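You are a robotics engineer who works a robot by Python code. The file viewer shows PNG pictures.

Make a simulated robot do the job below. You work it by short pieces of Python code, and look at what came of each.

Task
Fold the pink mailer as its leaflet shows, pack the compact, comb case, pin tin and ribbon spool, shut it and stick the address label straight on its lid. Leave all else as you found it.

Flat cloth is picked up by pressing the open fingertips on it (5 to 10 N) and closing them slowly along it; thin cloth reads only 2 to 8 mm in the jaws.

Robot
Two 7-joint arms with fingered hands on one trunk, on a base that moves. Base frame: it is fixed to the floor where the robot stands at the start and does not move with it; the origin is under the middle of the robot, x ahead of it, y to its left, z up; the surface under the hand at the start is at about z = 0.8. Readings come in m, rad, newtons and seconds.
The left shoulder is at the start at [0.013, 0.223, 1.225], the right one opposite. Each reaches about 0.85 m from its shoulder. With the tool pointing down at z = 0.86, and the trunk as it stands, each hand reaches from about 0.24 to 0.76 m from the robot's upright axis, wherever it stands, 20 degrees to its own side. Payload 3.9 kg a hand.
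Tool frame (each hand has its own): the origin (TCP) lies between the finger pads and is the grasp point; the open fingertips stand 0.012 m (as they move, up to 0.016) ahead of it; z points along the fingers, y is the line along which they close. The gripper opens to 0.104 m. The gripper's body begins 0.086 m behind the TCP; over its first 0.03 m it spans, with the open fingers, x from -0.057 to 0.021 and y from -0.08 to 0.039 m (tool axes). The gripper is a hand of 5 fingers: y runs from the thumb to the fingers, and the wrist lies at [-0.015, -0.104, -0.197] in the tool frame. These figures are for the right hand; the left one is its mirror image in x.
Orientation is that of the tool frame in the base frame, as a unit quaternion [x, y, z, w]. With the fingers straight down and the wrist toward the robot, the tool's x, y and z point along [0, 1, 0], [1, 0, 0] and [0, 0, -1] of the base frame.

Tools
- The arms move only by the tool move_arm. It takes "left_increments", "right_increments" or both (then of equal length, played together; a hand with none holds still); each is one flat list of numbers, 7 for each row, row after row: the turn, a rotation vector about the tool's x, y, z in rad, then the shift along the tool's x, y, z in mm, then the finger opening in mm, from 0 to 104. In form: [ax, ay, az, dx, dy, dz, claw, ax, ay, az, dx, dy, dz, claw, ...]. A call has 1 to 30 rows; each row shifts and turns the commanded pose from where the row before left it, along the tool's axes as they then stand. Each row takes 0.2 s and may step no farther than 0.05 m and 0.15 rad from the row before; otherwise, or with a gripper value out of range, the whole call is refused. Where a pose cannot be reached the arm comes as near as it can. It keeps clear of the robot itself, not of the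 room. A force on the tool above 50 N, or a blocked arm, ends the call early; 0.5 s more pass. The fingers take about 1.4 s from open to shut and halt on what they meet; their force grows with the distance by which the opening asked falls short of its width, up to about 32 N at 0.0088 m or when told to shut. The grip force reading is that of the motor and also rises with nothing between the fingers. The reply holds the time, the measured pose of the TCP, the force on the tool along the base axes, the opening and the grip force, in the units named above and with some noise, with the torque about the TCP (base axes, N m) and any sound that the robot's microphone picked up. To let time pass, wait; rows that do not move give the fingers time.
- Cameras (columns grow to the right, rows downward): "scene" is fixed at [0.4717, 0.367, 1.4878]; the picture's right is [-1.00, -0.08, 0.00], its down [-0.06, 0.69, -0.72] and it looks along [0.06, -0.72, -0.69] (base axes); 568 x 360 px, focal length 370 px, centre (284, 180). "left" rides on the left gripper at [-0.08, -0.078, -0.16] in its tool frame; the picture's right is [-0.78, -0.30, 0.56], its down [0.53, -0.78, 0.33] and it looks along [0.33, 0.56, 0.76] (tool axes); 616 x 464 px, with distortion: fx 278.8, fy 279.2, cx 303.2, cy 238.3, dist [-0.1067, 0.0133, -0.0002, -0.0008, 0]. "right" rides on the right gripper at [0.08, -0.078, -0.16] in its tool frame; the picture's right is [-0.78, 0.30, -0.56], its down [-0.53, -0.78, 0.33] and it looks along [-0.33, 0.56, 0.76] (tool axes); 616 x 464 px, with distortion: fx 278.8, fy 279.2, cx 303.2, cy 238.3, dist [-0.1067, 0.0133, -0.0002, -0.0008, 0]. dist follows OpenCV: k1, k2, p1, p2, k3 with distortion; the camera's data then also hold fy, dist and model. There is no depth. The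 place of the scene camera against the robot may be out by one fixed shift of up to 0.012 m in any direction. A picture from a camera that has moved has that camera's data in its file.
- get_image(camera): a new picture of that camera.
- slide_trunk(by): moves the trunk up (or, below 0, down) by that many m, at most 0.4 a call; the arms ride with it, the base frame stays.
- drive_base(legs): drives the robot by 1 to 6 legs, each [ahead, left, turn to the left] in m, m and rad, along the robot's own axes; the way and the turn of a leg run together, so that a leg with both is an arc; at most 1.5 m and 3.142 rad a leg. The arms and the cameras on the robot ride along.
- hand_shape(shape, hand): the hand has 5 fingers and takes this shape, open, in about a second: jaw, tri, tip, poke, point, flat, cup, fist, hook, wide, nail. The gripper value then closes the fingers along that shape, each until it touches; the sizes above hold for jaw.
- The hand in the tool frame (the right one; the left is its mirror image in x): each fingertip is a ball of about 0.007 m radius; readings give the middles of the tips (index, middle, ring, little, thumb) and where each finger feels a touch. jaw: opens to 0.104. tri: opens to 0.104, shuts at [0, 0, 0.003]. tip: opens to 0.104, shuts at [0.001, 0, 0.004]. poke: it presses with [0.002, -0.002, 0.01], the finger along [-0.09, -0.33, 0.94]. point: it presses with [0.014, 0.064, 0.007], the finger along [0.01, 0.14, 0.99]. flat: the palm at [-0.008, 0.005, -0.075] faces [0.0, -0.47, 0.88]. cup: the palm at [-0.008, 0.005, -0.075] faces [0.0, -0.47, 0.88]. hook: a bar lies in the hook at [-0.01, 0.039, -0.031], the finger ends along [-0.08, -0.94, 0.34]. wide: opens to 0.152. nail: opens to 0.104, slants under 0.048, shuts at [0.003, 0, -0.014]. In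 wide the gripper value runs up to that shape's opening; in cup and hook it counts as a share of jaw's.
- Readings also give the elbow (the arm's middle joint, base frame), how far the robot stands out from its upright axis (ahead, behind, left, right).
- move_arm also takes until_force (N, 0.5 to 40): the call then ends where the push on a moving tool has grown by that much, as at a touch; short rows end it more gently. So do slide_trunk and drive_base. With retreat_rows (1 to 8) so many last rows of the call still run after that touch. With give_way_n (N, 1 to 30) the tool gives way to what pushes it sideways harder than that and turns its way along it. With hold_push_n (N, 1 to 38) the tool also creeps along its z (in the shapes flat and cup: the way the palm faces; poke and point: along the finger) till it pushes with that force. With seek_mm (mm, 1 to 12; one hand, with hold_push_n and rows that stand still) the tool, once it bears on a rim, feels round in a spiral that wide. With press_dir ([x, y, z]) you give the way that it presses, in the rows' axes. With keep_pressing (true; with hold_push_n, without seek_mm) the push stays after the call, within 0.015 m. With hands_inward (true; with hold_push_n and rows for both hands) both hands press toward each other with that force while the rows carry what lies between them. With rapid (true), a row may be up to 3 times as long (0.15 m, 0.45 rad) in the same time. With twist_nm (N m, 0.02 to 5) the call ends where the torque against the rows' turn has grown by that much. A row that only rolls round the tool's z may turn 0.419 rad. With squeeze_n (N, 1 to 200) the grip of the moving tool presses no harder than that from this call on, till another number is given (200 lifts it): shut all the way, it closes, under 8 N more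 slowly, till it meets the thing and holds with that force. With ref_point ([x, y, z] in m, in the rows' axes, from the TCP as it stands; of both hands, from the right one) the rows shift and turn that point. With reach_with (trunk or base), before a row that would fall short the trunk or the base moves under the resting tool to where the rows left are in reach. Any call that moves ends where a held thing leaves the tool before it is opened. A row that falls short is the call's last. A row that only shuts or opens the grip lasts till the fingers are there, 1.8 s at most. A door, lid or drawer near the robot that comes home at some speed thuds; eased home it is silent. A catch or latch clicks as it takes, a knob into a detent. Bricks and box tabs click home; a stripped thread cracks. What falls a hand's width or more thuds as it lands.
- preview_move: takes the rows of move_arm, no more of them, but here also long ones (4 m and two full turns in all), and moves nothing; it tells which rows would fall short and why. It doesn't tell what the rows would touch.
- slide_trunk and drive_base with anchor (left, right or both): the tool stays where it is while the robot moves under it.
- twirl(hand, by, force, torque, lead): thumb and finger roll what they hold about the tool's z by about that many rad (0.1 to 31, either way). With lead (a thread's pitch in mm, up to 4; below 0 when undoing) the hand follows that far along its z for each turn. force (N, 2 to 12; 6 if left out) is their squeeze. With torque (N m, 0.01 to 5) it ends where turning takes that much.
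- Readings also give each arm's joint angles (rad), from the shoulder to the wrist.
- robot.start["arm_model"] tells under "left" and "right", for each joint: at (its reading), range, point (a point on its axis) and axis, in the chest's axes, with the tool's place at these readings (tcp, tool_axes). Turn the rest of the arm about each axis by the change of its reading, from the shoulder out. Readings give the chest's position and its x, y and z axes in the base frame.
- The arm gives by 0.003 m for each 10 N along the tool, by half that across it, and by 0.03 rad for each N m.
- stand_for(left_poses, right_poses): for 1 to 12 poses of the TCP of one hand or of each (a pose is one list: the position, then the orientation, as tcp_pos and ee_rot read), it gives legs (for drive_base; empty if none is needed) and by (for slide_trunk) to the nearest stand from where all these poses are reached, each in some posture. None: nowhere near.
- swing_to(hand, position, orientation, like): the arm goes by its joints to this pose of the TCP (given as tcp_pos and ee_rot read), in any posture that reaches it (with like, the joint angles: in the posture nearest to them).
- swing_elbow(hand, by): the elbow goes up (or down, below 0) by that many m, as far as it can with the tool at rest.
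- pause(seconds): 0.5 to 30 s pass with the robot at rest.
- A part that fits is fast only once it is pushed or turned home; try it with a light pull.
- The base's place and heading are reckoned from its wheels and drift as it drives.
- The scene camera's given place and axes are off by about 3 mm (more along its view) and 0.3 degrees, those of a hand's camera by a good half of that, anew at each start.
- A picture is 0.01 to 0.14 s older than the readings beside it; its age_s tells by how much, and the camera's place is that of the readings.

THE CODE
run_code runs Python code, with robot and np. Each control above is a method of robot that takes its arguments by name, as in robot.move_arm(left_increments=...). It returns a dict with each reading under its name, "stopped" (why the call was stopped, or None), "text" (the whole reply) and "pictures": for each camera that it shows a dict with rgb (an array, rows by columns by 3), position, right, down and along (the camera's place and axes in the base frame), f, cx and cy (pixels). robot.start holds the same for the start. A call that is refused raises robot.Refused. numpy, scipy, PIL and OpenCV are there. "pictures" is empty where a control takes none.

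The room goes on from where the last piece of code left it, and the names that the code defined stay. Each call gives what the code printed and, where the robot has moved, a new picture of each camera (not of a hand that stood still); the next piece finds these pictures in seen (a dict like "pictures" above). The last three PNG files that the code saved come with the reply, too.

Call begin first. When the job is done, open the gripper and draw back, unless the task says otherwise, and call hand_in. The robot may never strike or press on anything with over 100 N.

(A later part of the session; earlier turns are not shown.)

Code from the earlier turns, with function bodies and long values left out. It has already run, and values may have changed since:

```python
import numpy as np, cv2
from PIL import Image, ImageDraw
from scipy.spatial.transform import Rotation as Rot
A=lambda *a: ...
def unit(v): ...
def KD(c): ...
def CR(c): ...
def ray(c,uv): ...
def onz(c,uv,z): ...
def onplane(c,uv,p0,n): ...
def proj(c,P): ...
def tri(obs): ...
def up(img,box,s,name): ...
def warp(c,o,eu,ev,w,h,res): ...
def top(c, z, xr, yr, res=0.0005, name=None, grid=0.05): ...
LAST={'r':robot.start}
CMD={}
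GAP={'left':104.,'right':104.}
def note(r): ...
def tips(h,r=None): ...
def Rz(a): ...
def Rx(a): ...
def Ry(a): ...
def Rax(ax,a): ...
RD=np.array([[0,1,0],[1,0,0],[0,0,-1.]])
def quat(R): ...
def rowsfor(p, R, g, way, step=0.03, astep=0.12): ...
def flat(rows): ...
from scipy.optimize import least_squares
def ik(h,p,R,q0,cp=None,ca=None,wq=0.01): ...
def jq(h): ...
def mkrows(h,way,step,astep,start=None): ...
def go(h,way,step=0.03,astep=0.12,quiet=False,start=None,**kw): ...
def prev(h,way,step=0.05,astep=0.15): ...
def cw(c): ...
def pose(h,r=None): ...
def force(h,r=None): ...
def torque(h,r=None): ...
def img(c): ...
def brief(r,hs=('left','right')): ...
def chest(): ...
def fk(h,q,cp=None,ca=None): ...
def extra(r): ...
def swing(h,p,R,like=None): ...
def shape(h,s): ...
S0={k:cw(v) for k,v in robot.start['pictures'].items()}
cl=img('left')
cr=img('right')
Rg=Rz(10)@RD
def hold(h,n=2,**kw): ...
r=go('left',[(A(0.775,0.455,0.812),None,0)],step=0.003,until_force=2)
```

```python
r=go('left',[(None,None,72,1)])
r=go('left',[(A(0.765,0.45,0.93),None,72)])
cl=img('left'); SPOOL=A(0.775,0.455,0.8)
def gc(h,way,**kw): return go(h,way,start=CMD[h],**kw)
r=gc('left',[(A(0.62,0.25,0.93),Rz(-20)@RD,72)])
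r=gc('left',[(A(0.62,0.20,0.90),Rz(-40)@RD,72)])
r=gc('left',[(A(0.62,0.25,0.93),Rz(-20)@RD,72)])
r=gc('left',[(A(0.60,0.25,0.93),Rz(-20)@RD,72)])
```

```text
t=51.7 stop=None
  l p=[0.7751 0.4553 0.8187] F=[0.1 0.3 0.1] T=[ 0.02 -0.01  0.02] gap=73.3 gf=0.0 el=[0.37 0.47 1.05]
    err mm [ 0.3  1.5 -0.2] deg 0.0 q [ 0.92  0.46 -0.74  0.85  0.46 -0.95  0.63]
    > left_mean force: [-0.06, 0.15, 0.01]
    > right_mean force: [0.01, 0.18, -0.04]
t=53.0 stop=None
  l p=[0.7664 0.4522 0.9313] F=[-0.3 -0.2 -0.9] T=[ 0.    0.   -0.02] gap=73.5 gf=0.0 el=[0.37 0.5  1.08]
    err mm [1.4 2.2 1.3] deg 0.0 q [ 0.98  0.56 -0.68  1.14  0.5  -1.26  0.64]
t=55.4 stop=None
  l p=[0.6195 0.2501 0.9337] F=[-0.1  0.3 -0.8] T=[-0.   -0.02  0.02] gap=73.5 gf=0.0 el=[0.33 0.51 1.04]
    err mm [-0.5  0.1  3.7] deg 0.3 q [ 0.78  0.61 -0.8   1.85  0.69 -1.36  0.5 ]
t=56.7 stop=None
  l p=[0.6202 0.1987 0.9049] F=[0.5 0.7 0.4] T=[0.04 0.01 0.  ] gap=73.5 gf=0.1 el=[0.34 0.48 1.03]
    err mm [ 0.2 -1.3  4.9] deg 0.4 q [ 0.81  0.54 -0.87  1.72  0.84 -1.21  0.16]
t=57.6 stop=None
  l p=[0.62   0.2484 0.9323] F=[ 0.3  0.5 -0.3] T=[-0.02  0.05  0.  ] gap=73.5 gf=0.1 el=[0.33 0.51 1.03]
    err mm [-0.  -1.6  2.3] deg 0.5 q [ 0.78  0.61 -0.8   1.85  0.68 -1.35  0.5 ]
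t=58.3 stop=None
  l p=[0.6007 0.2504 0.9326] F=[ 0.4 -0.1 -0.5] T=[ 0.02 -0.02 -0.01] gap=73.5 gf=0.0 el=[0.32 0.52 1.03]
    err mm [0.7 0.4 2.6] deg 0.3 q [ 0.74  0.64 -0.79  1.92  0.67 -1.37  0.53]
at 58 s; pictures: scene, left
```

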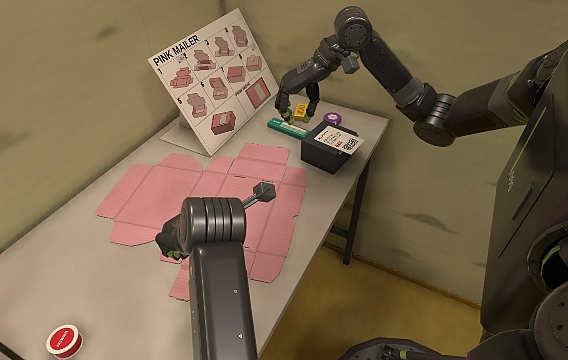

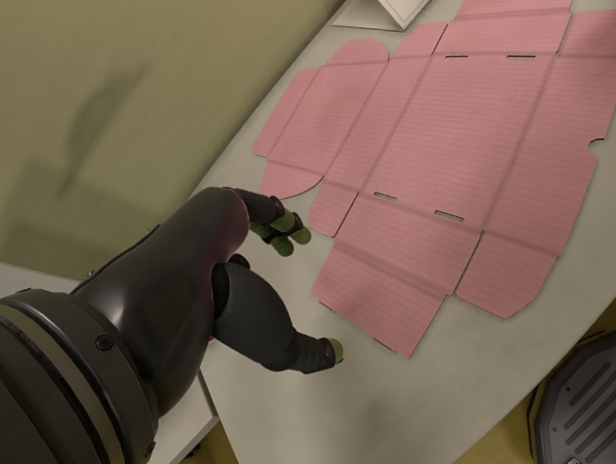

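```python
cl=img('left'); cr=img('right'); cs=img('scene')
def topb(c,B,z,xr,yr,res,name,grid=0.05):
    # B=(x,y,yaw deg); top view in box axes
    R=Rz(B[2]); d=dict(c); d['position']=R.T@(A(c['position'])-A(B[0],B[1],0))
    for k in ('right','down','along'): d[k]=R.T@c[k]
    return top(d,z,xr,yr,res,name,grid)
B0=(0.675,0.028,14.4)
topb(cl,B0,0.802,(-0.16,0.38),(-0.28,0.28),0.0004,'a.png')
topb(cr,B0,0.802,(-0.16,0.38),(-0.28,0.28),0.0004,'b.png')
```

```text
at 58 s; pictures: a.png, b.png
```

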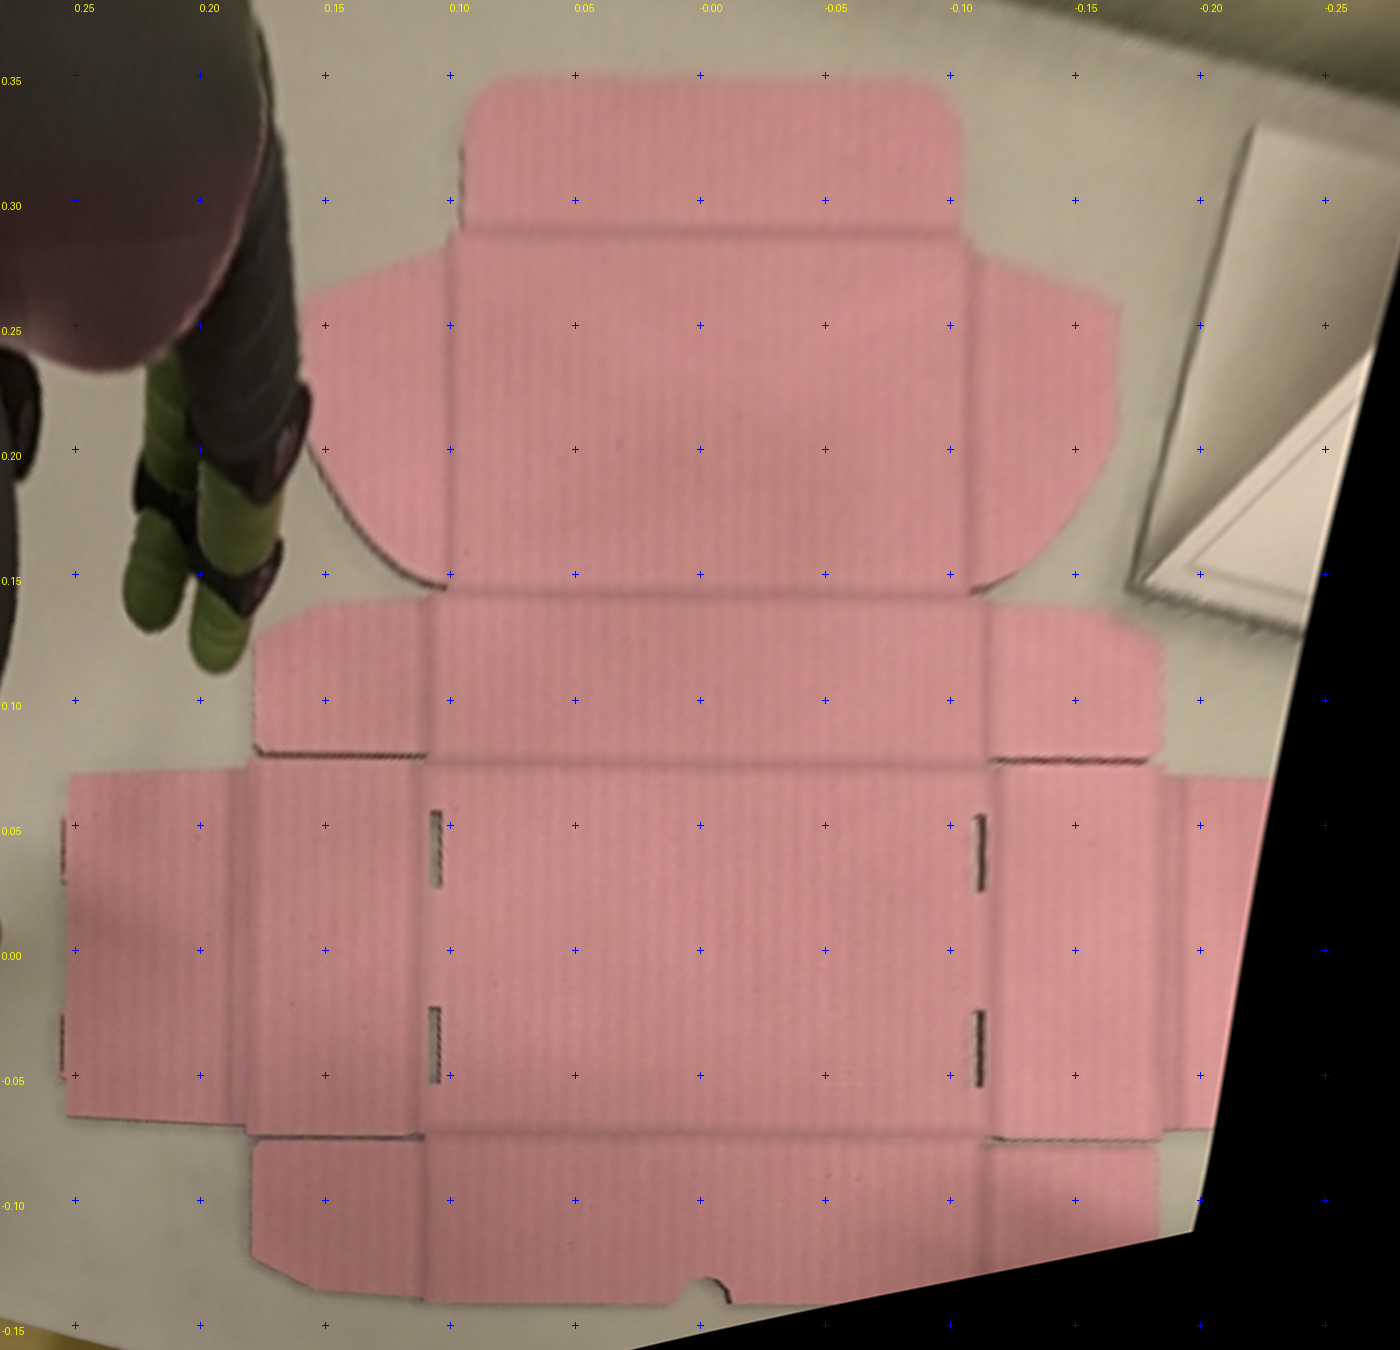

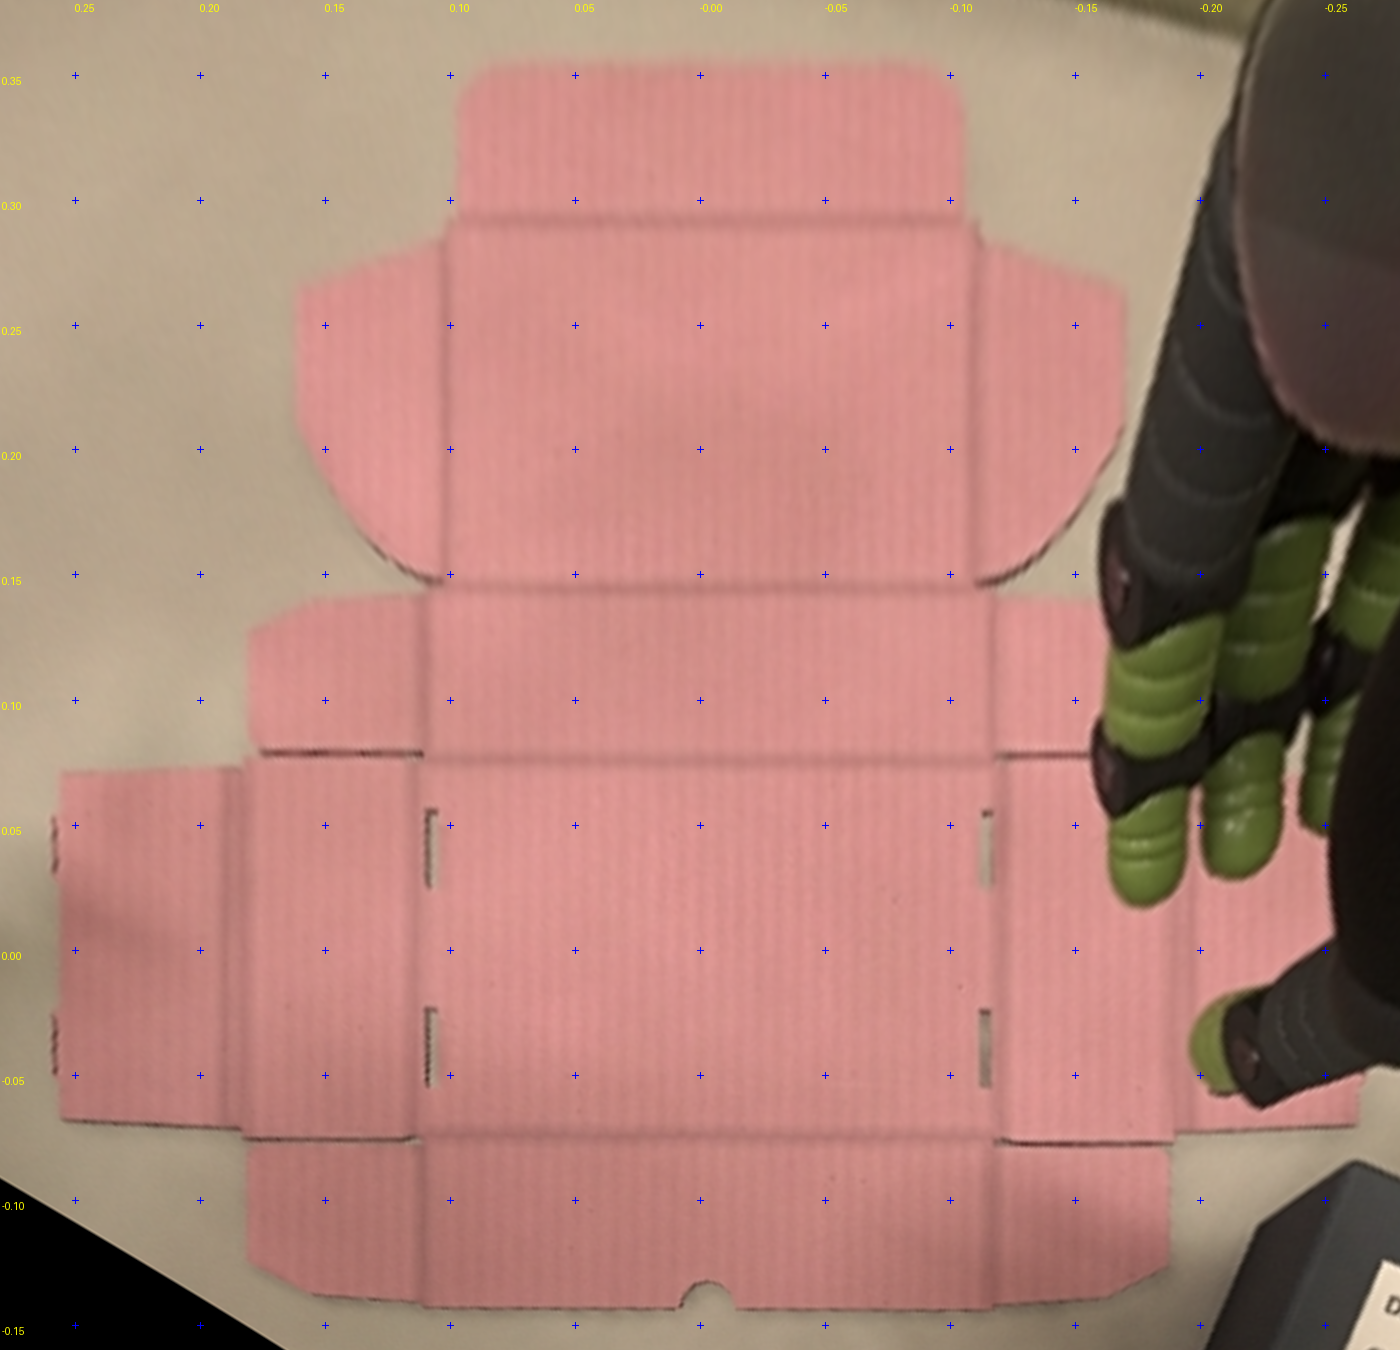

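```python
shape('left','jaw')
Rs=Rz(-32)@RD
r=go('right',[(A(0.55,-0.22,1.02),Rz(30)@RD,20)])
r=go('left',[(A(0.676,0.026,0.87),Rs,104),(A(0.676,0.026,0.828),Rs,104)])
r=go('left',[(A(0.676,0.026,0.805),Rs,104)],step=0.002,until_force=3)
print(tips('left'))
```

```text
left jaw gap 0.0985 tips [[-0.0059, 0.0566, 0.0028], [0.0111, 0.0587, 0.0037], [0.028, 0.0519, 0.0008], [0.0427, 0.0486, -0.0153], [-0.0001, -0.0589, 0.0015]]
t=60.5 stop=None
  r p=[ 0.5485 -0.222   1.0192] F=[-0.4  0.5 -0.4] T=[ 0.03 -0.02  0.  ] gap=20.2 gf=0.1 el=[ 0.25 -0.34  1.02]
    err mm [-1.5 -2.  -0.8] deg 0.1 q [ 0.42  0.76  0.1   2.    1.08 -1.7  -0.15]
t=63.9 stop=None
  l p=[0.6732 0.0259 0.8252] F=[-0.6  1.1 -0.5] T=[ 0.01 -0.01  0.  ] gap=98.6 gf=0.0 el=[0.38 0.31 1.02]
    err mm [-2.8 -0.1 -2.8] deg 0.4 q [ 0.88 -0.   -1.03  1.1   0.51 -1.01  0.35]
t=66.3 stop=stopped in row 9 (left hand): the force on the tool changed by as much as was asked; the commanded pose now lies on the row's line, as far along as the tool got
  l p=[0.6767 0.026  0.814 ] F=[-0.6 -0.3  0.3] T=[0.01 0.   0.01] gap=98.0 gf=0.0 el=[0.38 0.31 1.02]
    err mm [ 0.7 -0.   9. ] deg 0.3 q [ 0.88 -0.01 -1.03  1.05  0.51 -0.98  0.33]
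    > left_touch: [-, [0.0082, 0.062, 0.0106], -, -, -]
    > stopped in row 9 (left hand): the force on the tool changed by as much as was asked; the commanded pose now lies on the row's line, as far along as the tool got
[[ 0.7216 -0.0099  0.8101]
 [ 0.7322  0.0034  0.811 ]
 [ 0.7413  0.0181  0.8134]
 [ 0.7482  0.0316  0.8329]
 [ 0.6269  0.0573  0.8126]]
at 66 s; pictures: scene, right, left
```

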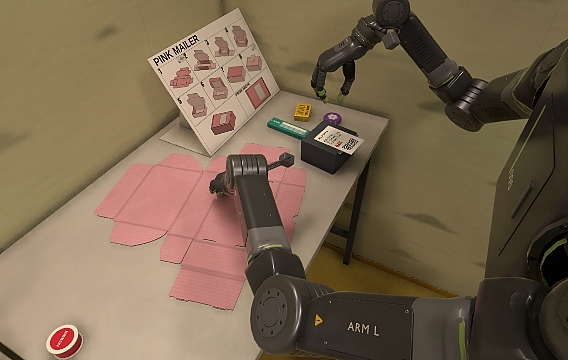

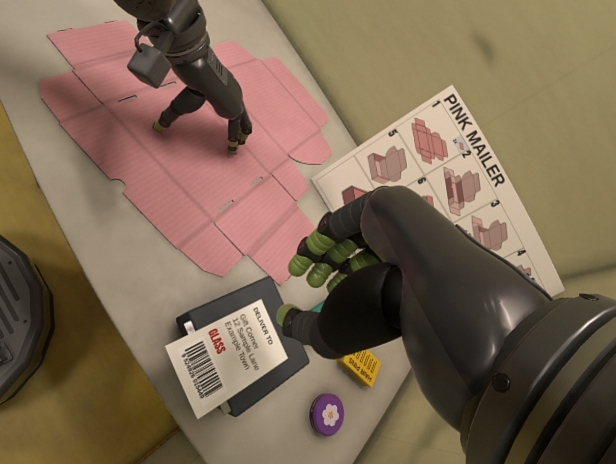

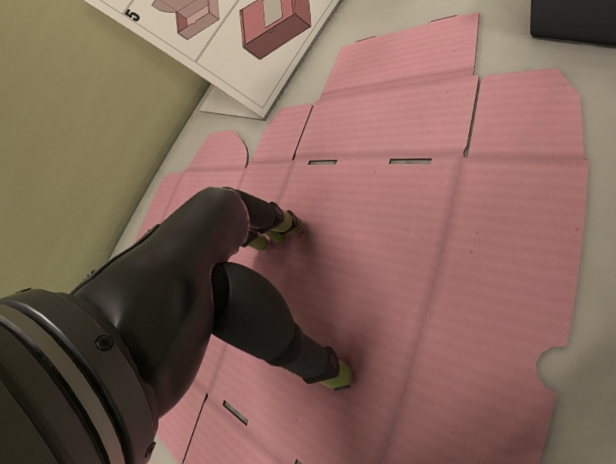

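```python
r=hold('left',5,hold_push_n=8); brief(r,('left',)); extra(r)
p,R=pose('left')
r=go('left',[(p+A(-0.005,0.10,0),R,104)],step=0.008,hold_push_n=8)
cr=img('right'); top(cr,0.802,(0.42,1.1),(-0.3,0.5),0.0008,'a.png')
```

```text
t=67.8 stop=None
  l p=[0.6767 0.0253 0.8118] F=[-0.1  2.1  7.7] T=[-0.16 -0.45 -0.01] gap=102.6 gf=0.2 el=[0.38 0.31 1.02]
    > left_mean force: [-0.36, 0.72, 5.32]
    > left_touch: [-, [0.0102, 0.0627, 0.0109], -, -, -]
    > right_mean force: [-0.12, 0.09, -0.24]
t=70.8 stop=None
  l p=[0.6709 0.1207 0.8141] F=[-0.  -2.5  8.8] T=[-0.23 -0.46 -0.16] gap=102.8 gf=0.0 el=[0.36 0.39 1.01]
    err mm [-0.7 -4.6  2.3] deg 0.5 q [ 0.79  0.24 -0.97  1.3   0.59 -0.98  0.26]
    > left_touch: [-, [0.0101, 0.0621, 0.0119], -, -, -]
at 71 s; pictures: scene, left, a.png
```

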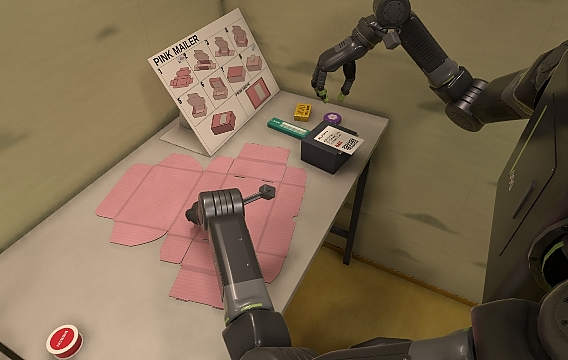

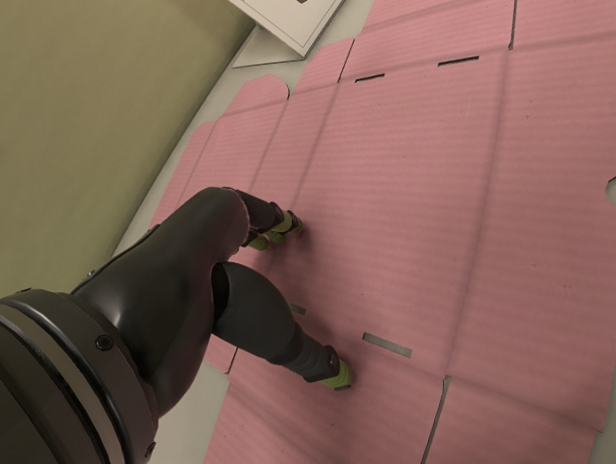

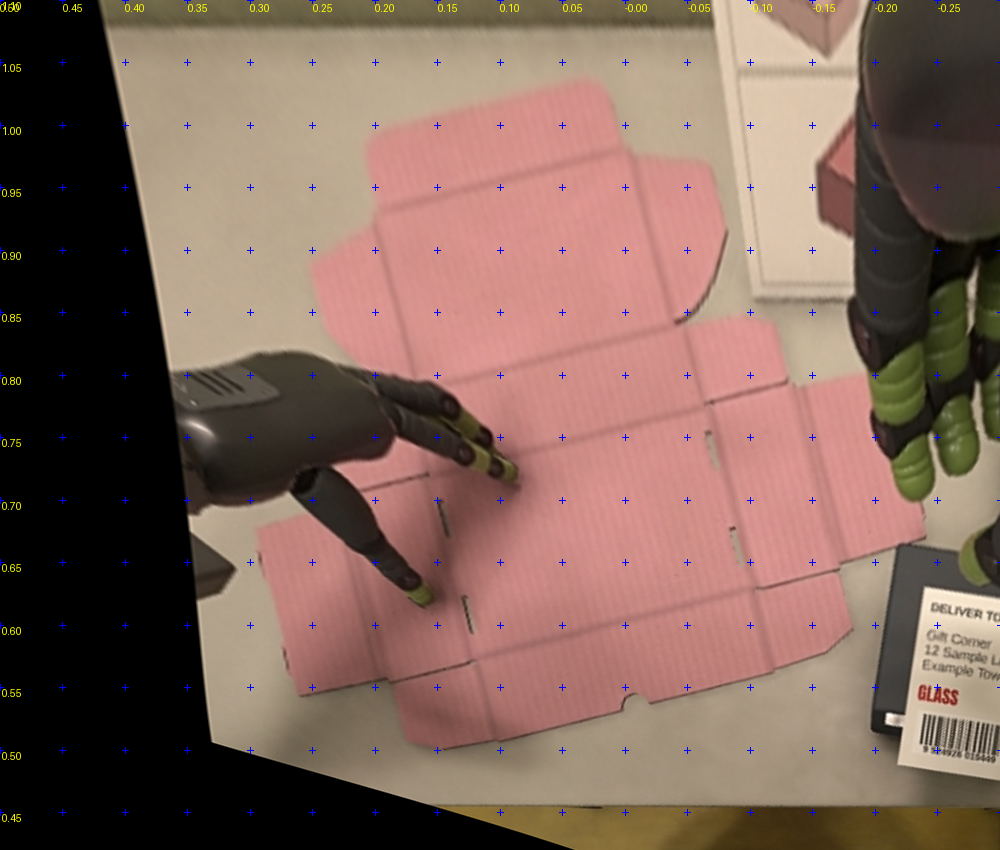

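```python
lib5 = r'''
def go2(wl,wr,step=0.03,astep=0.12,quiet=False,**kw):
    # same number of waypoints, played together
    st={'left':pose('left'),'right':pose('right')}; rows={'left':[],'right':[]}; g=dict(GAP)
    for a,b in zip(wl,wr):
        W={}; n=1
        for h,w in (('left',a),('right',b)):
            w=list(w)+[None]*(4-len(w)); p,R=st[h]
            p1=p if w[0] is None else A(w[0]); R1=R if w[1] is None else w[1]; g[h]=g[h] if w[2] is None else w[2]
            W[h]=(p1,R1,g[h])
            n=max(n,w[3] or 0,int(np.ceil(max(np.linalg.norm(p1-p)/step,Rot.from_matrix(R.T@R1).magnitude()/astep)-1e-9)))
        for h in W:
            rows[h]+=rowsfor(st[h][0],st[h][1],0,[W[h]+(n,)]); st[h]=W[h][:2]
    for i in range(0,len(rows['left']),30):
        r=note(robot.move_arm(left_increments=flat(rows['left'][i:i+30]),right_increments=flat(rows['right'][i:i+30]),**kw))
        for h in rows: GAP[h]=rows[h][min(i+29,len(rows[h])-1)][6]
        if r['stopped']: break
    for h in st: CMD[h]=st[h]
    if not quiet:
        brief(r); print('    err',[((pose(h)[0]-st[h][0])*1000).round(1) for h in st]); extra(r)
    return r
def tipl(h,i=0): return A(LAST['r'][h+'_fingertips'])[i]
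def at(h,P,R,i=0):
    return A(P)-R@tipl(h,i)
def BW(B,x,y,z=0.0):
    return A(B[0],B[1],Z0)+Rz(B[2])@A(x,y,z)
def topb(c,B,z,xr,yr,res,name,grid=0.05):
    R=Rz(B[2]); d=dict(c); d['position']=R.T@(A(c['position'])-A(B[0],B[1],0))
    for k in ('right','down','along'): d[k]=R.T@c[k]
    return top(d,z,xr,yr,res,name,grid)
def hold(h,n=2,**kw):
    r=note(robot.move_arm(**{h+'_increments':flat([[0,0,0,0,0,0,GAP[h]]]*n)},**kw)); return r
Z0=0.802
'''
open('lib5.py','w').write(lib5); exec(lib5)
p,R=pose('left')
r=go('left',[(p+A(0,0.02,0.06),R,104)])
shape('left','point'); shape('right','point')
r=hold('left',2); r=hold('right',2)
print(GAP,tipl('left'),tipl('right'))
B=(0.6756,0.0256,14.3)
RL=Rz(-15)@Ry(-35)@RD; RR=Rz(25)@Ry(-35)@RD
PL=BW(B,0.0,0.15); PR=BW(B,0.02,-0.09)
r=go2([(at('left',PL+A(0,0,0.09),RL),RL)],[(at('right',PR+A(0,0,0.13),RR),RR)])
```

```text
t=71.8 stop=None
  l p=[0.6713 0.1463 0.8664] F=[-0.4  0.3  0.7] T=[ 0.01  0.03 -0.02] gap=102.8 gf=0.1 el=[0.37 0.42 1.03]
    err mm [ 0.3  5.5 -7.7] deg 1.2 q [ 0.85  0.31 -0.92  1.43  0.66 -1.13  0.26]
left point gap 0.0 tips [[-0.0139, 0.0658, -0.0005], [0.0097, -0.0077, -0.0551], [0.0245, -0.0105, -0.0568], [0.0378, -0.0101, -0.061], [-0.0191, 0.0329, -0.0273]]
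right point gap 0.0 tips [[0.0144, 0.0645, -0.0013], [-0.0103, -0.0067, -0.0548], [-0.0247, -0.0101, -0.0582], [-0.038, -0.0103, -0.0609], [0.0183, 0.0331, -0.0271]]
{'left': 0, 'right': 0} [-0.0125  0.0598  0.003 ] [0.0136 0.0616 0.0004]
t=83.9 stop=None
  l p=[0.593  0.1994 0.8616] F=[ 0.3 -0.1 -0.5] T=[-0.02 -0.01 -0.02] gap=0.0 gf=0.0 el=[0.18 0.47 0.93]
  r p=[ 0.6767 -0.0907  0.8987] F=[-0.4 -0.2 -0.2] T=[0.01 0.02 0.01] gap=95.9 gf=0.1 el=[ 0.21 -0.21  0.92]
    err [array([0.2, 3.2, 1.4]), array([-0.3, -0.3,  1.7])]
at 84 s; pictures: scene, right, left
```

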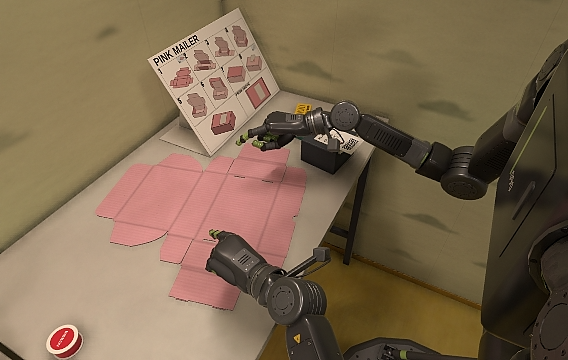

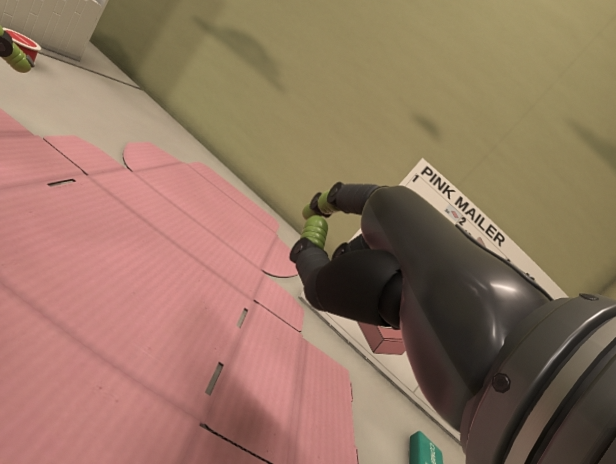

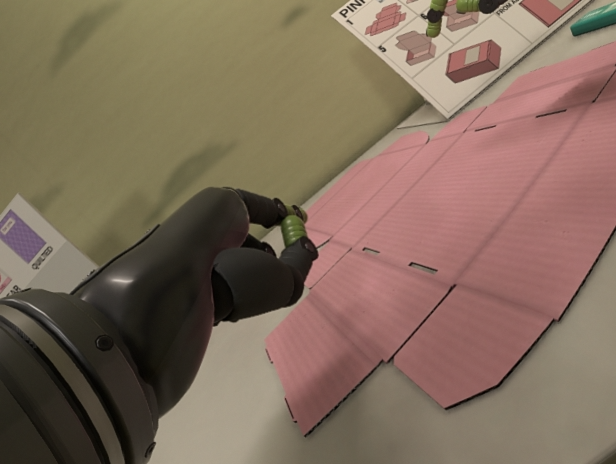

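```python
def shape(h,s):
    r=note(robot.hand_shape(shape=s,hand=h)); GAP[h]=104. if s!='wide' else 152.
    print(h,s,'tips',A(r[h+'_fingertips']).tolist()); extra(r); return r
GAP['left']=GAP['right']=104.
RL=Rz(-15)@Ry(-17)@RD; RR=Rz(25)@Ry(-17)@RD
r=go2([(at('left',PL+A(0,0,0.07),RL),RL,104,5)],[(at('right',PR+A(0,0,0.07),RR),RR,104,5)])
print(tipl('left'),tipl('right'))
r=go2([(at('left',PL+A(0,0,0.02),RL),RL,104)],[(at('right',PR+A(0,0,0.02),RR),RR,104)])
r=go('left',[(at('left',PL+A(0,0,0.0),RL),RL,104)],step=0.002,until_force=3); print(tips('left')[0])
r=go('right',[(at('right',PR+A(0,0,0.0),RR),RR,104)],step=0.002,until_force=3); print(tips('right')[0])
```

```text
t=85.4 stop=None
  l p=[0.5858 0.1967 0.8549] F=[ 0.6  0.2 -0.1] T=[0.01 0.01 0.  ] gap=0.0 gf=0.2 el=[0.24 0.47 0.95]
  r p=[ 0.6705 -0.0938  0.8541] F=[-0.7  0.2  1.1] T=[0.04 0.02 0.01] gap=95.9 gf=0.0 el=[ 0.24 -0.2   0.93]
    err [array([ 0.1, -1.4, -2.5]), array([ 1.1,  0.2, -0.3])]
[-0.0125  0.0598  0.003 ] [0.0136 0.0616 0.0004]
t=86.4 stop=None
  l p=[0.5877 0.1967 0.8081] F=[ 0.1 -0.6 -0.4] T=[-0.01 -0.   -0.01] gap=0.0 gf=0.0 el=[0.22 0.47 0.94]
  r p=[ 0.6687 -0.0929  0.8028] F=[ 0.   0.  -0.3] T=[-0.    0.01  0.  ] gap=95.9 gf=0.2 el=[ 0.23 -0.2   0.92]
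    err [array([ 2. , -1.3,  0.7]), array([-0.8,  1. , -1.6])]
t=89.1 stop=stopped in row 11 (left hand): the force on the tool changed by as much as was asked; the commanded pose now lies on the row's line, as far along as the tool got
  l p=[0.5838 0.1971 0.7909] F=[-0.1 -0.3 -0.5] T=[ 0.05 -0.03  0.01] gap=95.8 gf=0.2 el=[0.22 0.47 0.94]
    err mm [-1.9 -0.9  3.5] deg 0.4 q [ 0.28  0.47 -0.8   1.82 -0.06 -0.88  0.74]
    > stopped in row 11 (left hand): the force on the tool changed by as much as was asked; the commanded pose now lies on the row's line, as far along as the tool got
[0.6377 0.168  0.8126]
t=91.9 stop=stopped in row 10 (right hand): the force on the tool changed by as much as was asked; the commanded pose now lies on the row's line, as far along as the tool got
  r p=[ 0.6699 -0.0943  0.7895] F=[0.9 0.5 0.9] T=[ 0.03 -0.06  0.04] gap=0.0 gf=0.0 el=[ 0.23 -0.2   0.92]
    err mm [ 0.4 -0.3  5.1] deg 0.6 q [ 0.26  0.27 -0.12  1.49  0.66 -0.82 -0.45]
    > right_touch: [[0.0142, 0.0623, 0.0049], -, -, -, -]
    > stopped in row 10 (right hand): the force on the tool changed by as much as was asked; the commanded pose now lies on the row's line, as far along as the tool got
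[ 0.7183 -0.0563  0.8082]
at 92 s; pictures: scene, right, left
```

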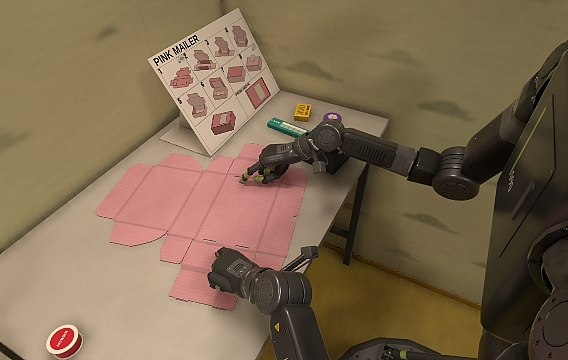

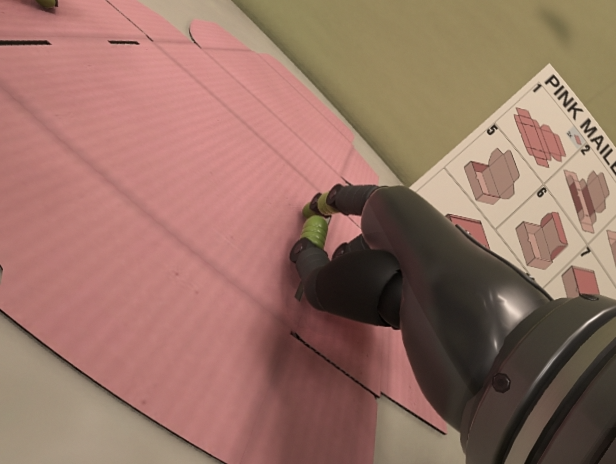

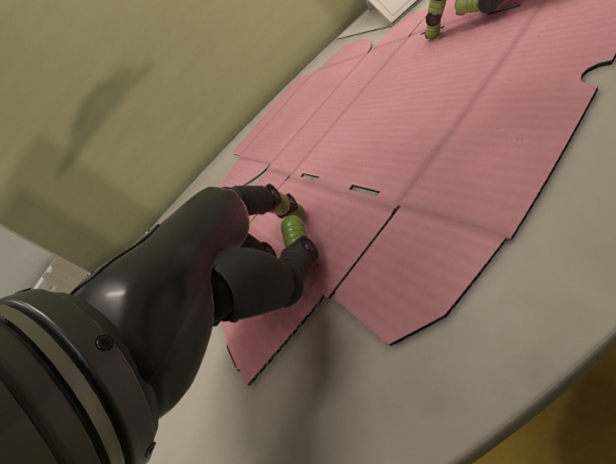

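```python
def hold2(n=2,**kw):
    r=note(robot.move_arm(left_increments=flat([[0,0,0,0,0,0,GAP['left']]]*n),right_increments=flat([[0,0,0,0,0,0,GAP['right']]]*n),**kw)); return r
def rel(h,d,n=1,g=None,**kw):
    p,R=pose(h); g=GAP[h] if g is None else g; GAP[h]=g
    return note(robot.move_arm(**{h+'_increments':flat([[0,0,0]+list(R.T@A(d)*1000/n)+[g]]*n)},**kw))
def rel2(dl,dr,n=1,**kw):
    a={}
    for h,d in (('left',dl),('right',dr)):
        p,R=pose(h); a[h+'_increments']=flat([[0,0,0]+list(R.T@A(d)*1000/n)+[GAP[h]]]*n)
    return note(robot.move_arm(**a,**kw))
r=rel2((0,0,-0.003),(0,0,-0.002),3); brief(r); extra(r); print(tipl('left'),tipl('right'))
r=rel2((0,0.015,0),(0,0.015,0),5); brief(r); extra(r); print(tipl('left'),tipl('right'))
```

```text
t=92.9 stop=None
  l p=[0.583  0.1985 0.7897] F=[0.9 0.4 1.9] T=[-0.03 -0.02  0.01] gap=0.0 gf=0.0 el=[0.22 0.46 0.94]
  r p=[ 0.67   -0.0943  0.7887] F=[-0.5 -0.5  3.1] T=[ 0.17 -0.19  0.04] gap=0.0 gf=0.0 el=[ 0.23 -0.2   0.93]
    > left_touch: [[-0.0137, 0.0605, 0.0042], -, -, -, -]
    > right_touch: [[0.0135, 0.0623, 0.0048], -, -, -, -]
[-0.0142  0.0636 -0.0007] [0.014  0.0638 0.0003]
t=94.4 stop=None
  l p=[0.5827 0.2134 0.7904] F=[-0.6 -1.4  2.6] T=[-0.05 -0.13 -0.09] gap=95.9 gf=0.0 el=[0.21 0.47 0.94]
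  r p=[ 0.6705 -0.079   0.7894] F=[-0.5 -1.3  3.5] T=[ 0.12 -0.12 -0.04] gap=96.1 gf=0.1 el=[ 0.24 -0.19  0.92]
    > left_touch: [[-0.014, 0.0608, 0.0058], -, -, -, -]
    > right_touch: [[0.0136, 0.0605, 0.0051], -, -, -, -]
[-0.0147  0.0623 -0.0003] [0.0134 0.0607 0.0003]
at 94 s; pictures: scene, right, left
```

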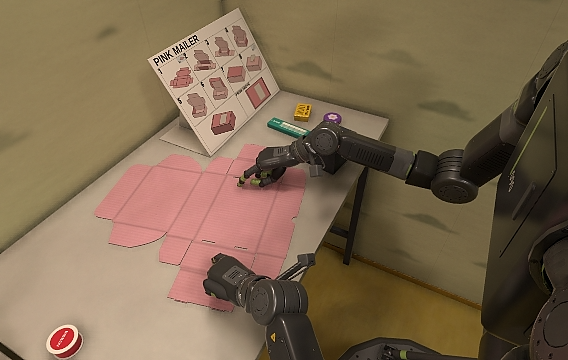

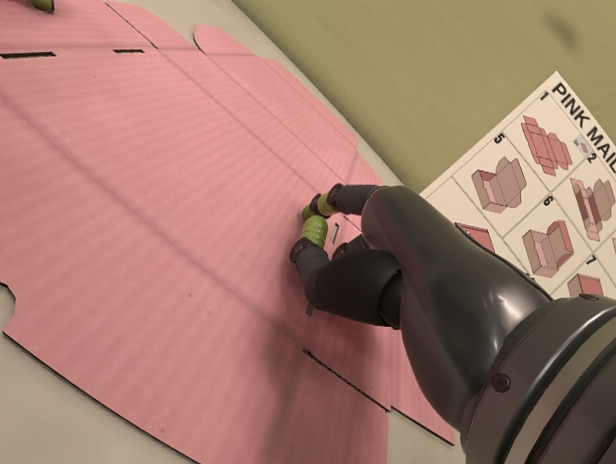

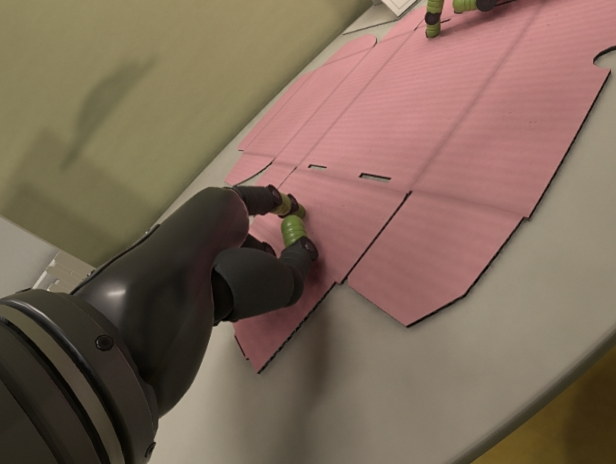

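```python
lib6 = r'''
HX,HY,HW,HS=0.0745,0.1162,0.0685,0.0683
def mir(P,sx=1,sy=1): return [(x*sx,y*sy) for x,y in P]
PAN={}
def addp(n,par,h0,out,poly): PAN[n]=dict(par=par,h0=A(h0[0],h0[1],0),out=A(out[0],out[1],0),poly=A([(x,y,0) for x,y in poly]))
addp('base',None,(0,0),(1,0),[(-HX,-HY),(HX,-HY),(HX,HY),(-HX,HY)])
addp('F','base',(-HX,0),(-1,0),[(-HX,-.1135),(-.143,-.1135),(-.143,-.012),(-.134,-.007),(-.132,0),(-.134,.007),(-.143,.012),(-.143,.1135),(-HX,.1135)])
addp('K','base',(HX,0),(1,0),[(HX,-.1135),(.1435,-.1135),(.1435,.1135),(HX,.1135)])
addp('lid','K',(.1435,0),(1,0),[(.1435,-.105),(.29,-.105),(.29,.105),(.1435,.105)])
addp('tuck','lid',(.29,0),(1,0),[(.29,-.101),(.335,-.101),(.347,-.096),(.353,-.083),(.353,.083),(.347,.096),(.335,.101),(.29,.101)])
ear=[(.0775,.1135),(.141,.1135),(.139,.158),(.126,.183),(.0775,.183)]
for s,n in ((1,'L'),(-1,'R')):
    addp('eF'+n,'F',(0,s*.1135),(0,s),mir(ear,-1,s)); addp('eK'+n,'K',(0,s*.1135),(0,s),mir(ear,1,s))
    addp('d'+n,'lid',(0,s*.105),(0,s),mir([(.1465,.105),(.150,.118),(.163,.135),(.185,.152),(.210,.164),(.264,.164),(.284,.105)],1,s))
    addp('S'+n,'base',(0,s*HY),(0,s),mir([(-HX,HY),(-HX,.1845),(HX,.1845),(HX,HY)],1,s))
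    addp('T'+n,'S'+n,(0,s*.1845),(0,s),mir([(-.072,.1845),(-.072,.192),(.072,.192),(.072,.1845)],1,s))
    addp('I'+n,'T'+n,(0,s*.192),(0,s),mir([(-.072,.192),(-.069,.258),(.069,.258),(.072,.192)],1,s))
def xf(st):
    T={'base':(Rz(st['yaw']),A(st['x'],st['y'],st.get('z',Z0)))}
    for n,p in PAN.items():
        if n=='base': continue
        R0,t0=T[p['par']]; ax=np.cross(p['out'],A(0,0,1)); Rh=cv2.Rodrigues(ax*np.radians(st.get(n,0.)))[0]
        T[n]=(R0@Rh,t0+R0@(p['h0']-Rh@p['h0']))
    return T
def pw(st,n,x,y,z=0.):
    R,t=xf(st)[n]; return R@A(x,y,z)+t
def polys(st):
    T=xf(st); return {n:PAN[n]['poly']@T[n][0].T+T[n][1] for n in PAN}
def dens(P,d=0.006):
    o=[]
    for a,b in zip(P,np.roll(P,-1,0)):
        n=max(1,int(np.linalg.norm(b-a)/d)); o+= [a+(b-a)*i/n for i in range(n)]
    return A(o)
SLOT=[A([(sx*.025,sy*.107,0),(sx*.056,sy*.107,0),(sx*.056,sy*.112,0),(sx*.025,sy*.112,0)]) for sx in (1,-1) for sy in (1,-1)]
def over(c,st,name,s=2,box=None,pts=None,only=None):
    H,W=c['rgb'].shape[:2]; box=box or (0,0,W,H)
    I=Image.fromarray(c['rgb'][box[1]:box[3],box[0]:box[2]]).resize((int((box[2]-box[0])*s),int((box[3]-box[1])*s)),Image.LANCZOS); d=ImageDraw.Draw(I)
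    f=lambda P:(proj(c,P)+0.5-A(box[:2]))*s
    if st is not None:
        T=xf(st); PP=[P for n,P in polys(st).items() if only is None or n in only]+[q@T['base'][0].T+T['base'][1] for q in SLOT]
        for P in PP:
            for u,v in f(dens(P,0.004)): d.ellipse((u-.8,v-.8,u+.8,v+.8),fill=(0,60,255))
    if pts is not None:
        for u,v in f(pts): d.ellipse((u-3,v-3,u+3,v+3),outline=(0,255,255))
    if name: I.save(name)
    return I
def pinkmask(c):
    im=cv2.GaussianBlur(c['rgb'].astype(np.float32),(0,0),0.7)+1
    k=(im[...,0]+im[...,2]*0.6-1.6*im[...,1])/im.sum(2)*3   # pinkness
    pk=np.clip((k-0.10)/0.14,0,1)
    return pk,im.sum(2)/3
def render(c,st,ss=2):
    H,W=c['rgb'].shape[:2]; m=np.zeros((H*ss,W*ss),np.uint8)
    for n,P in polys(st).items():
        uv=proj(c,dens(P,0.02)); uv=uv[uv[:,0]>-9999]
        if len(uv)>2: cv2.fillPoly(m,[np.round(((uv+0.5)*ss-0.5)*16).astype(np.int32)],255,cv2.LINE_8,4)
    return cv2.resize(m,(W,H),interpolation=cv2.INTER_AREA).astype(np.float32)/255
from scipy.optimize import minimize
def fit(cams,st,keys,dark=70):
    D=[]
    for c in cams:
        pk,br=pinkmask(c); im=c['rgb'].astype(float)
        valid=((br>dark)&~((im[...,1]>im[...,0]*1.02)))|(pk>0.9)&(br>45)
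        valid=cv2.erode(valid.astype(np.uint8),np.ones((3,3)))>0
        D.append((c,pk,valid))
    sc=A([0.003 if k in 'xyz' else (1.0 if k=='yaw' else 4.) for k in keys]); x0=A([st.get(k,Z0 if k=='z' else 0) for k in keys])
    def f(x):
        s=dict(st); s.update(zip(keys,x0+x*sc))
        return sum(float((np.abs(render(c,s)-pk)*v).sum()) for c,pk,v in D)
    n=len(keys); res=minimize(f,np.zeros(n),method='Nelder-Mead',options=dict(initial_simplex=np.vstack([np.zeros(n),np.eye(n)*2]),xatol=0.05,fatol=1,maxfev=80*n))
    s=dict(st); s.update({k:round(float(v),4) for k,v in zip(keys,x0+res.x*sc)})
    return s
def fitpts(obs,st,keys):
    # obs: (cam,(u,v),panel,(x,y))
    x0=A([st.get(k,Z0 if k=='z' else 0) for k in keys]); sc=A([0.003 if k in 'xyz' else 1. for k in keys])
    def f(x):
        s=dict(st); s.update(zip(keys,x0+x*sc)); T=xf(s)
        return np.concatenate([proj(c,T[n][0]@A(q[0],q[1],0)+T[n][1])[0]-A(uv) for c,uv,n,q in obs])
    r=least_squares(f,np.zeros(len(keys)),diff_step=None); s=dict(st); s.update({k:round(float(v),4) for k,v in zip(keys,x0+r.x*sc)})
    print('res px',r.fun.round(1)); return s
def Bof(st): return (st['x'],st['y'],st['yaw'])
def look(*names):
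    return [img({'l':'left','r':'right','s':'scene'}[n]) for n in names]
'''
open('lib6.py','w').write(lib6); exec(lib6)
import time
ST=dict(x=0.6756,y=0.0256,yaw=14.3)
cl,cr,cs=look('l','r','s')
t=time.time(); s1=fit([cl],ST,['x','y','yaw']); print(s1,time.time()-t)
s2=fit([cs],ST,['x','y','yaw']); print(s2); print(fit([S0['scene']],ST,['x','y','yaw']))
over(cl,s1,'a.png'); over(cs,s2,'b.png')
Image.fromarray((pinkmask(cl)[0]*255).astype(np.uint8)).save('c.png')
```

```text
{'x': 0.6777, 'y': 0.0285, 'yaw': 13.958} 0.7046260833740234
{'x': 0.6722, 'y': 0.0303, 'yaw': 14.2925}
{'x': 0.6725, 'y': 0.0266, 'yaw': 14.1463}
at 94 s; pictures: a.png, b.png, c.png
```

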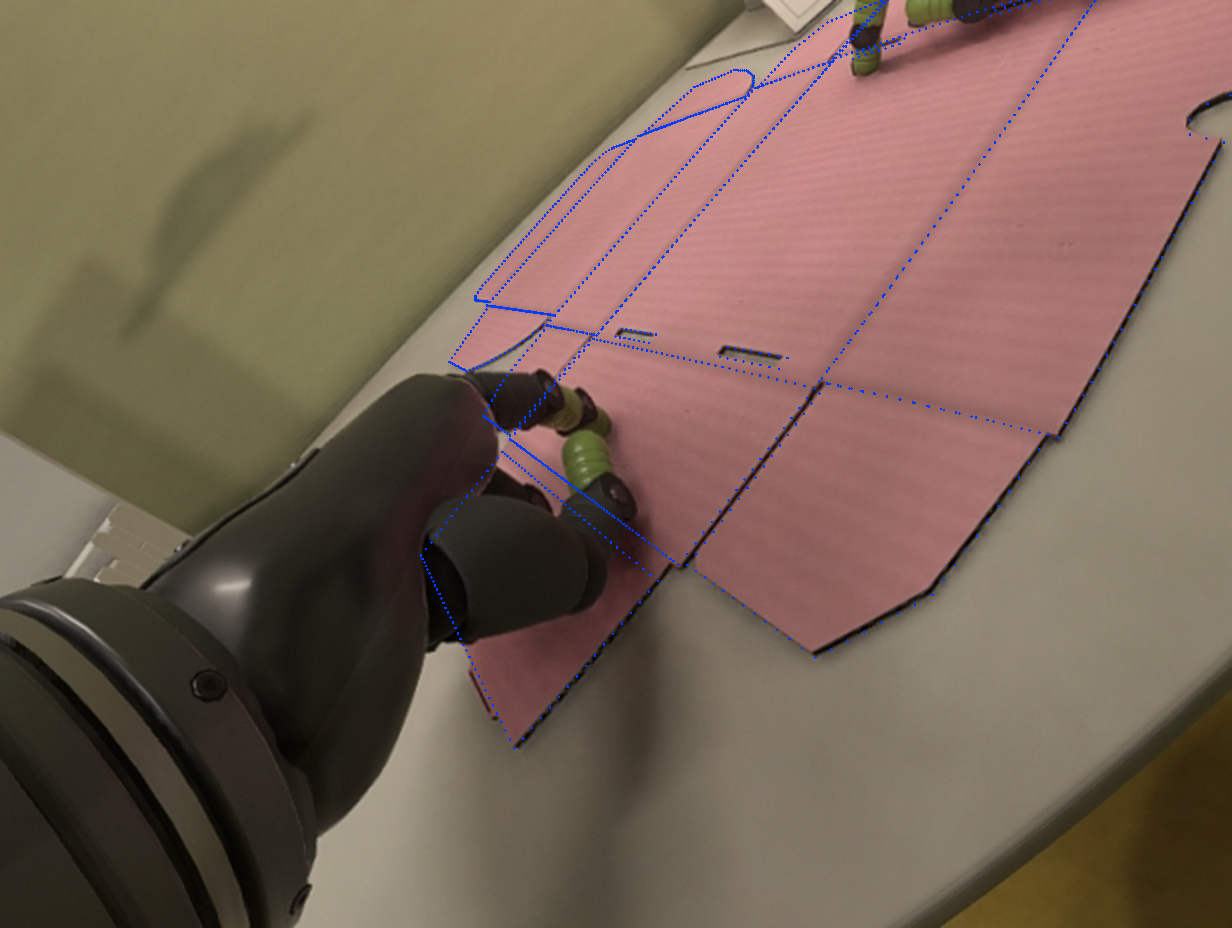

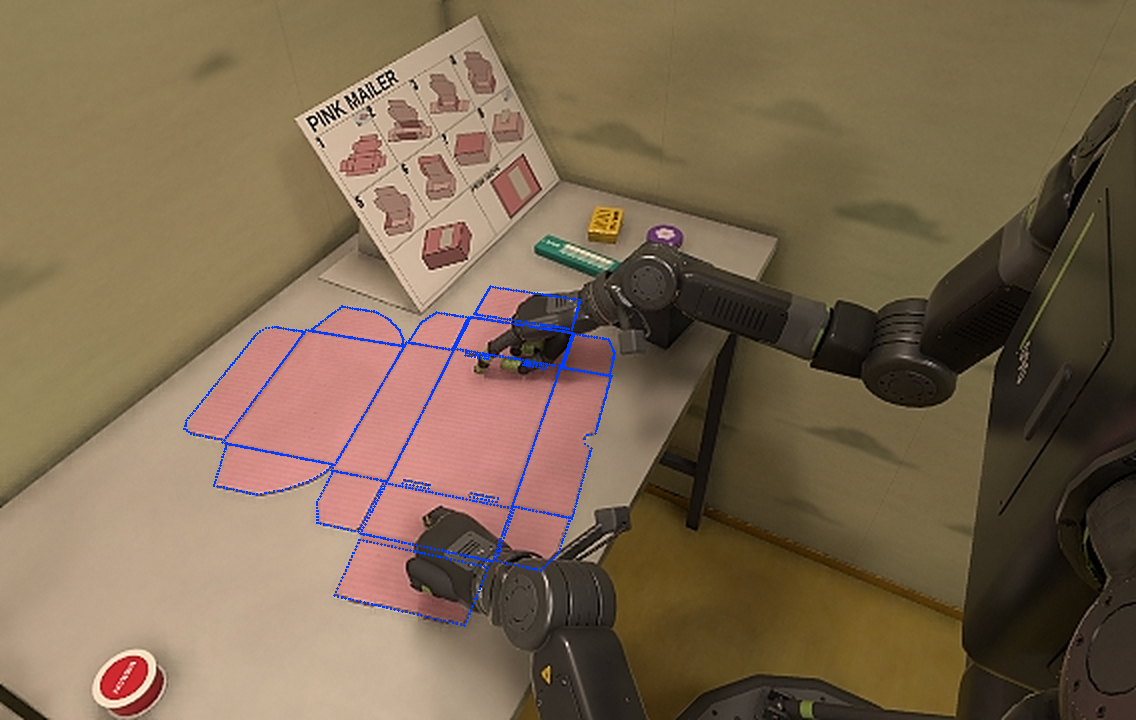

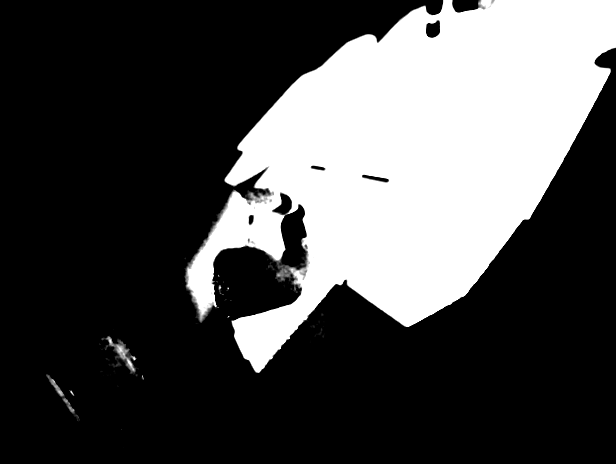

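```python
ST=s2
r=rel2((0,0,-0.002),(0,0,-0.0015),2); brief(r)
r=rel2((0,0.03,0),(0,0.03,0),8); brief(r); extra(r); print(tips('left')[0],tips('right')[0])
cs,=look('s'); g=dict(ST); g['y']+=0.02; ST=fit([cs],g,['x','y','yaw']); print(ST)
```

```text
t=95.3 stop=None
  l p=[0.5837 0.2131 0.79  ] F=[-1.7  0.4  4.7] T=[-0.09 -0.27 -0.03] gap=95.9 gf=0.0 el=[0.21 0.48 0.94]
  r p=[ 0.6694 -0.0792  0.789 ] F=[ 0.7 -0.9  3.1] T=[ 0.15 -0.12 -0.03] gap=0.2 gf=0.0 el=[ 0.23 -0.19  0.92]
t=97.3 stop=None
  l p=[0.585  0.2431 0.7888] F=[-0.1 -1.6  3.3] T=[-0.06 -0.21 -0.06] gap=95.9 gf=0.1 el=[0.21 0.5  0.95]
  r p=[ 0.6705 -0.05    0.7879] F=[ 1.7 -1.   4.2] T=[ 0.17 -0.18 -0.08] gap=0.2 gf=0.0 el=[ 0.24 -0.19  0.92]
    > left_touch: [[-0.0143, 0.0617, 0.0035], -, -, -, -]
    > right_touch: [[0.014, 0.0603, 0.0054], -, -, -, -]
[0.6396 0.2145 0.8083] [ 0.7192 -0.0118  0.8074]
{'x': 0.6722, 'y': 0.0388, 'yaw': 14.1466}
at 97 s; pictures: scene, right, left
```

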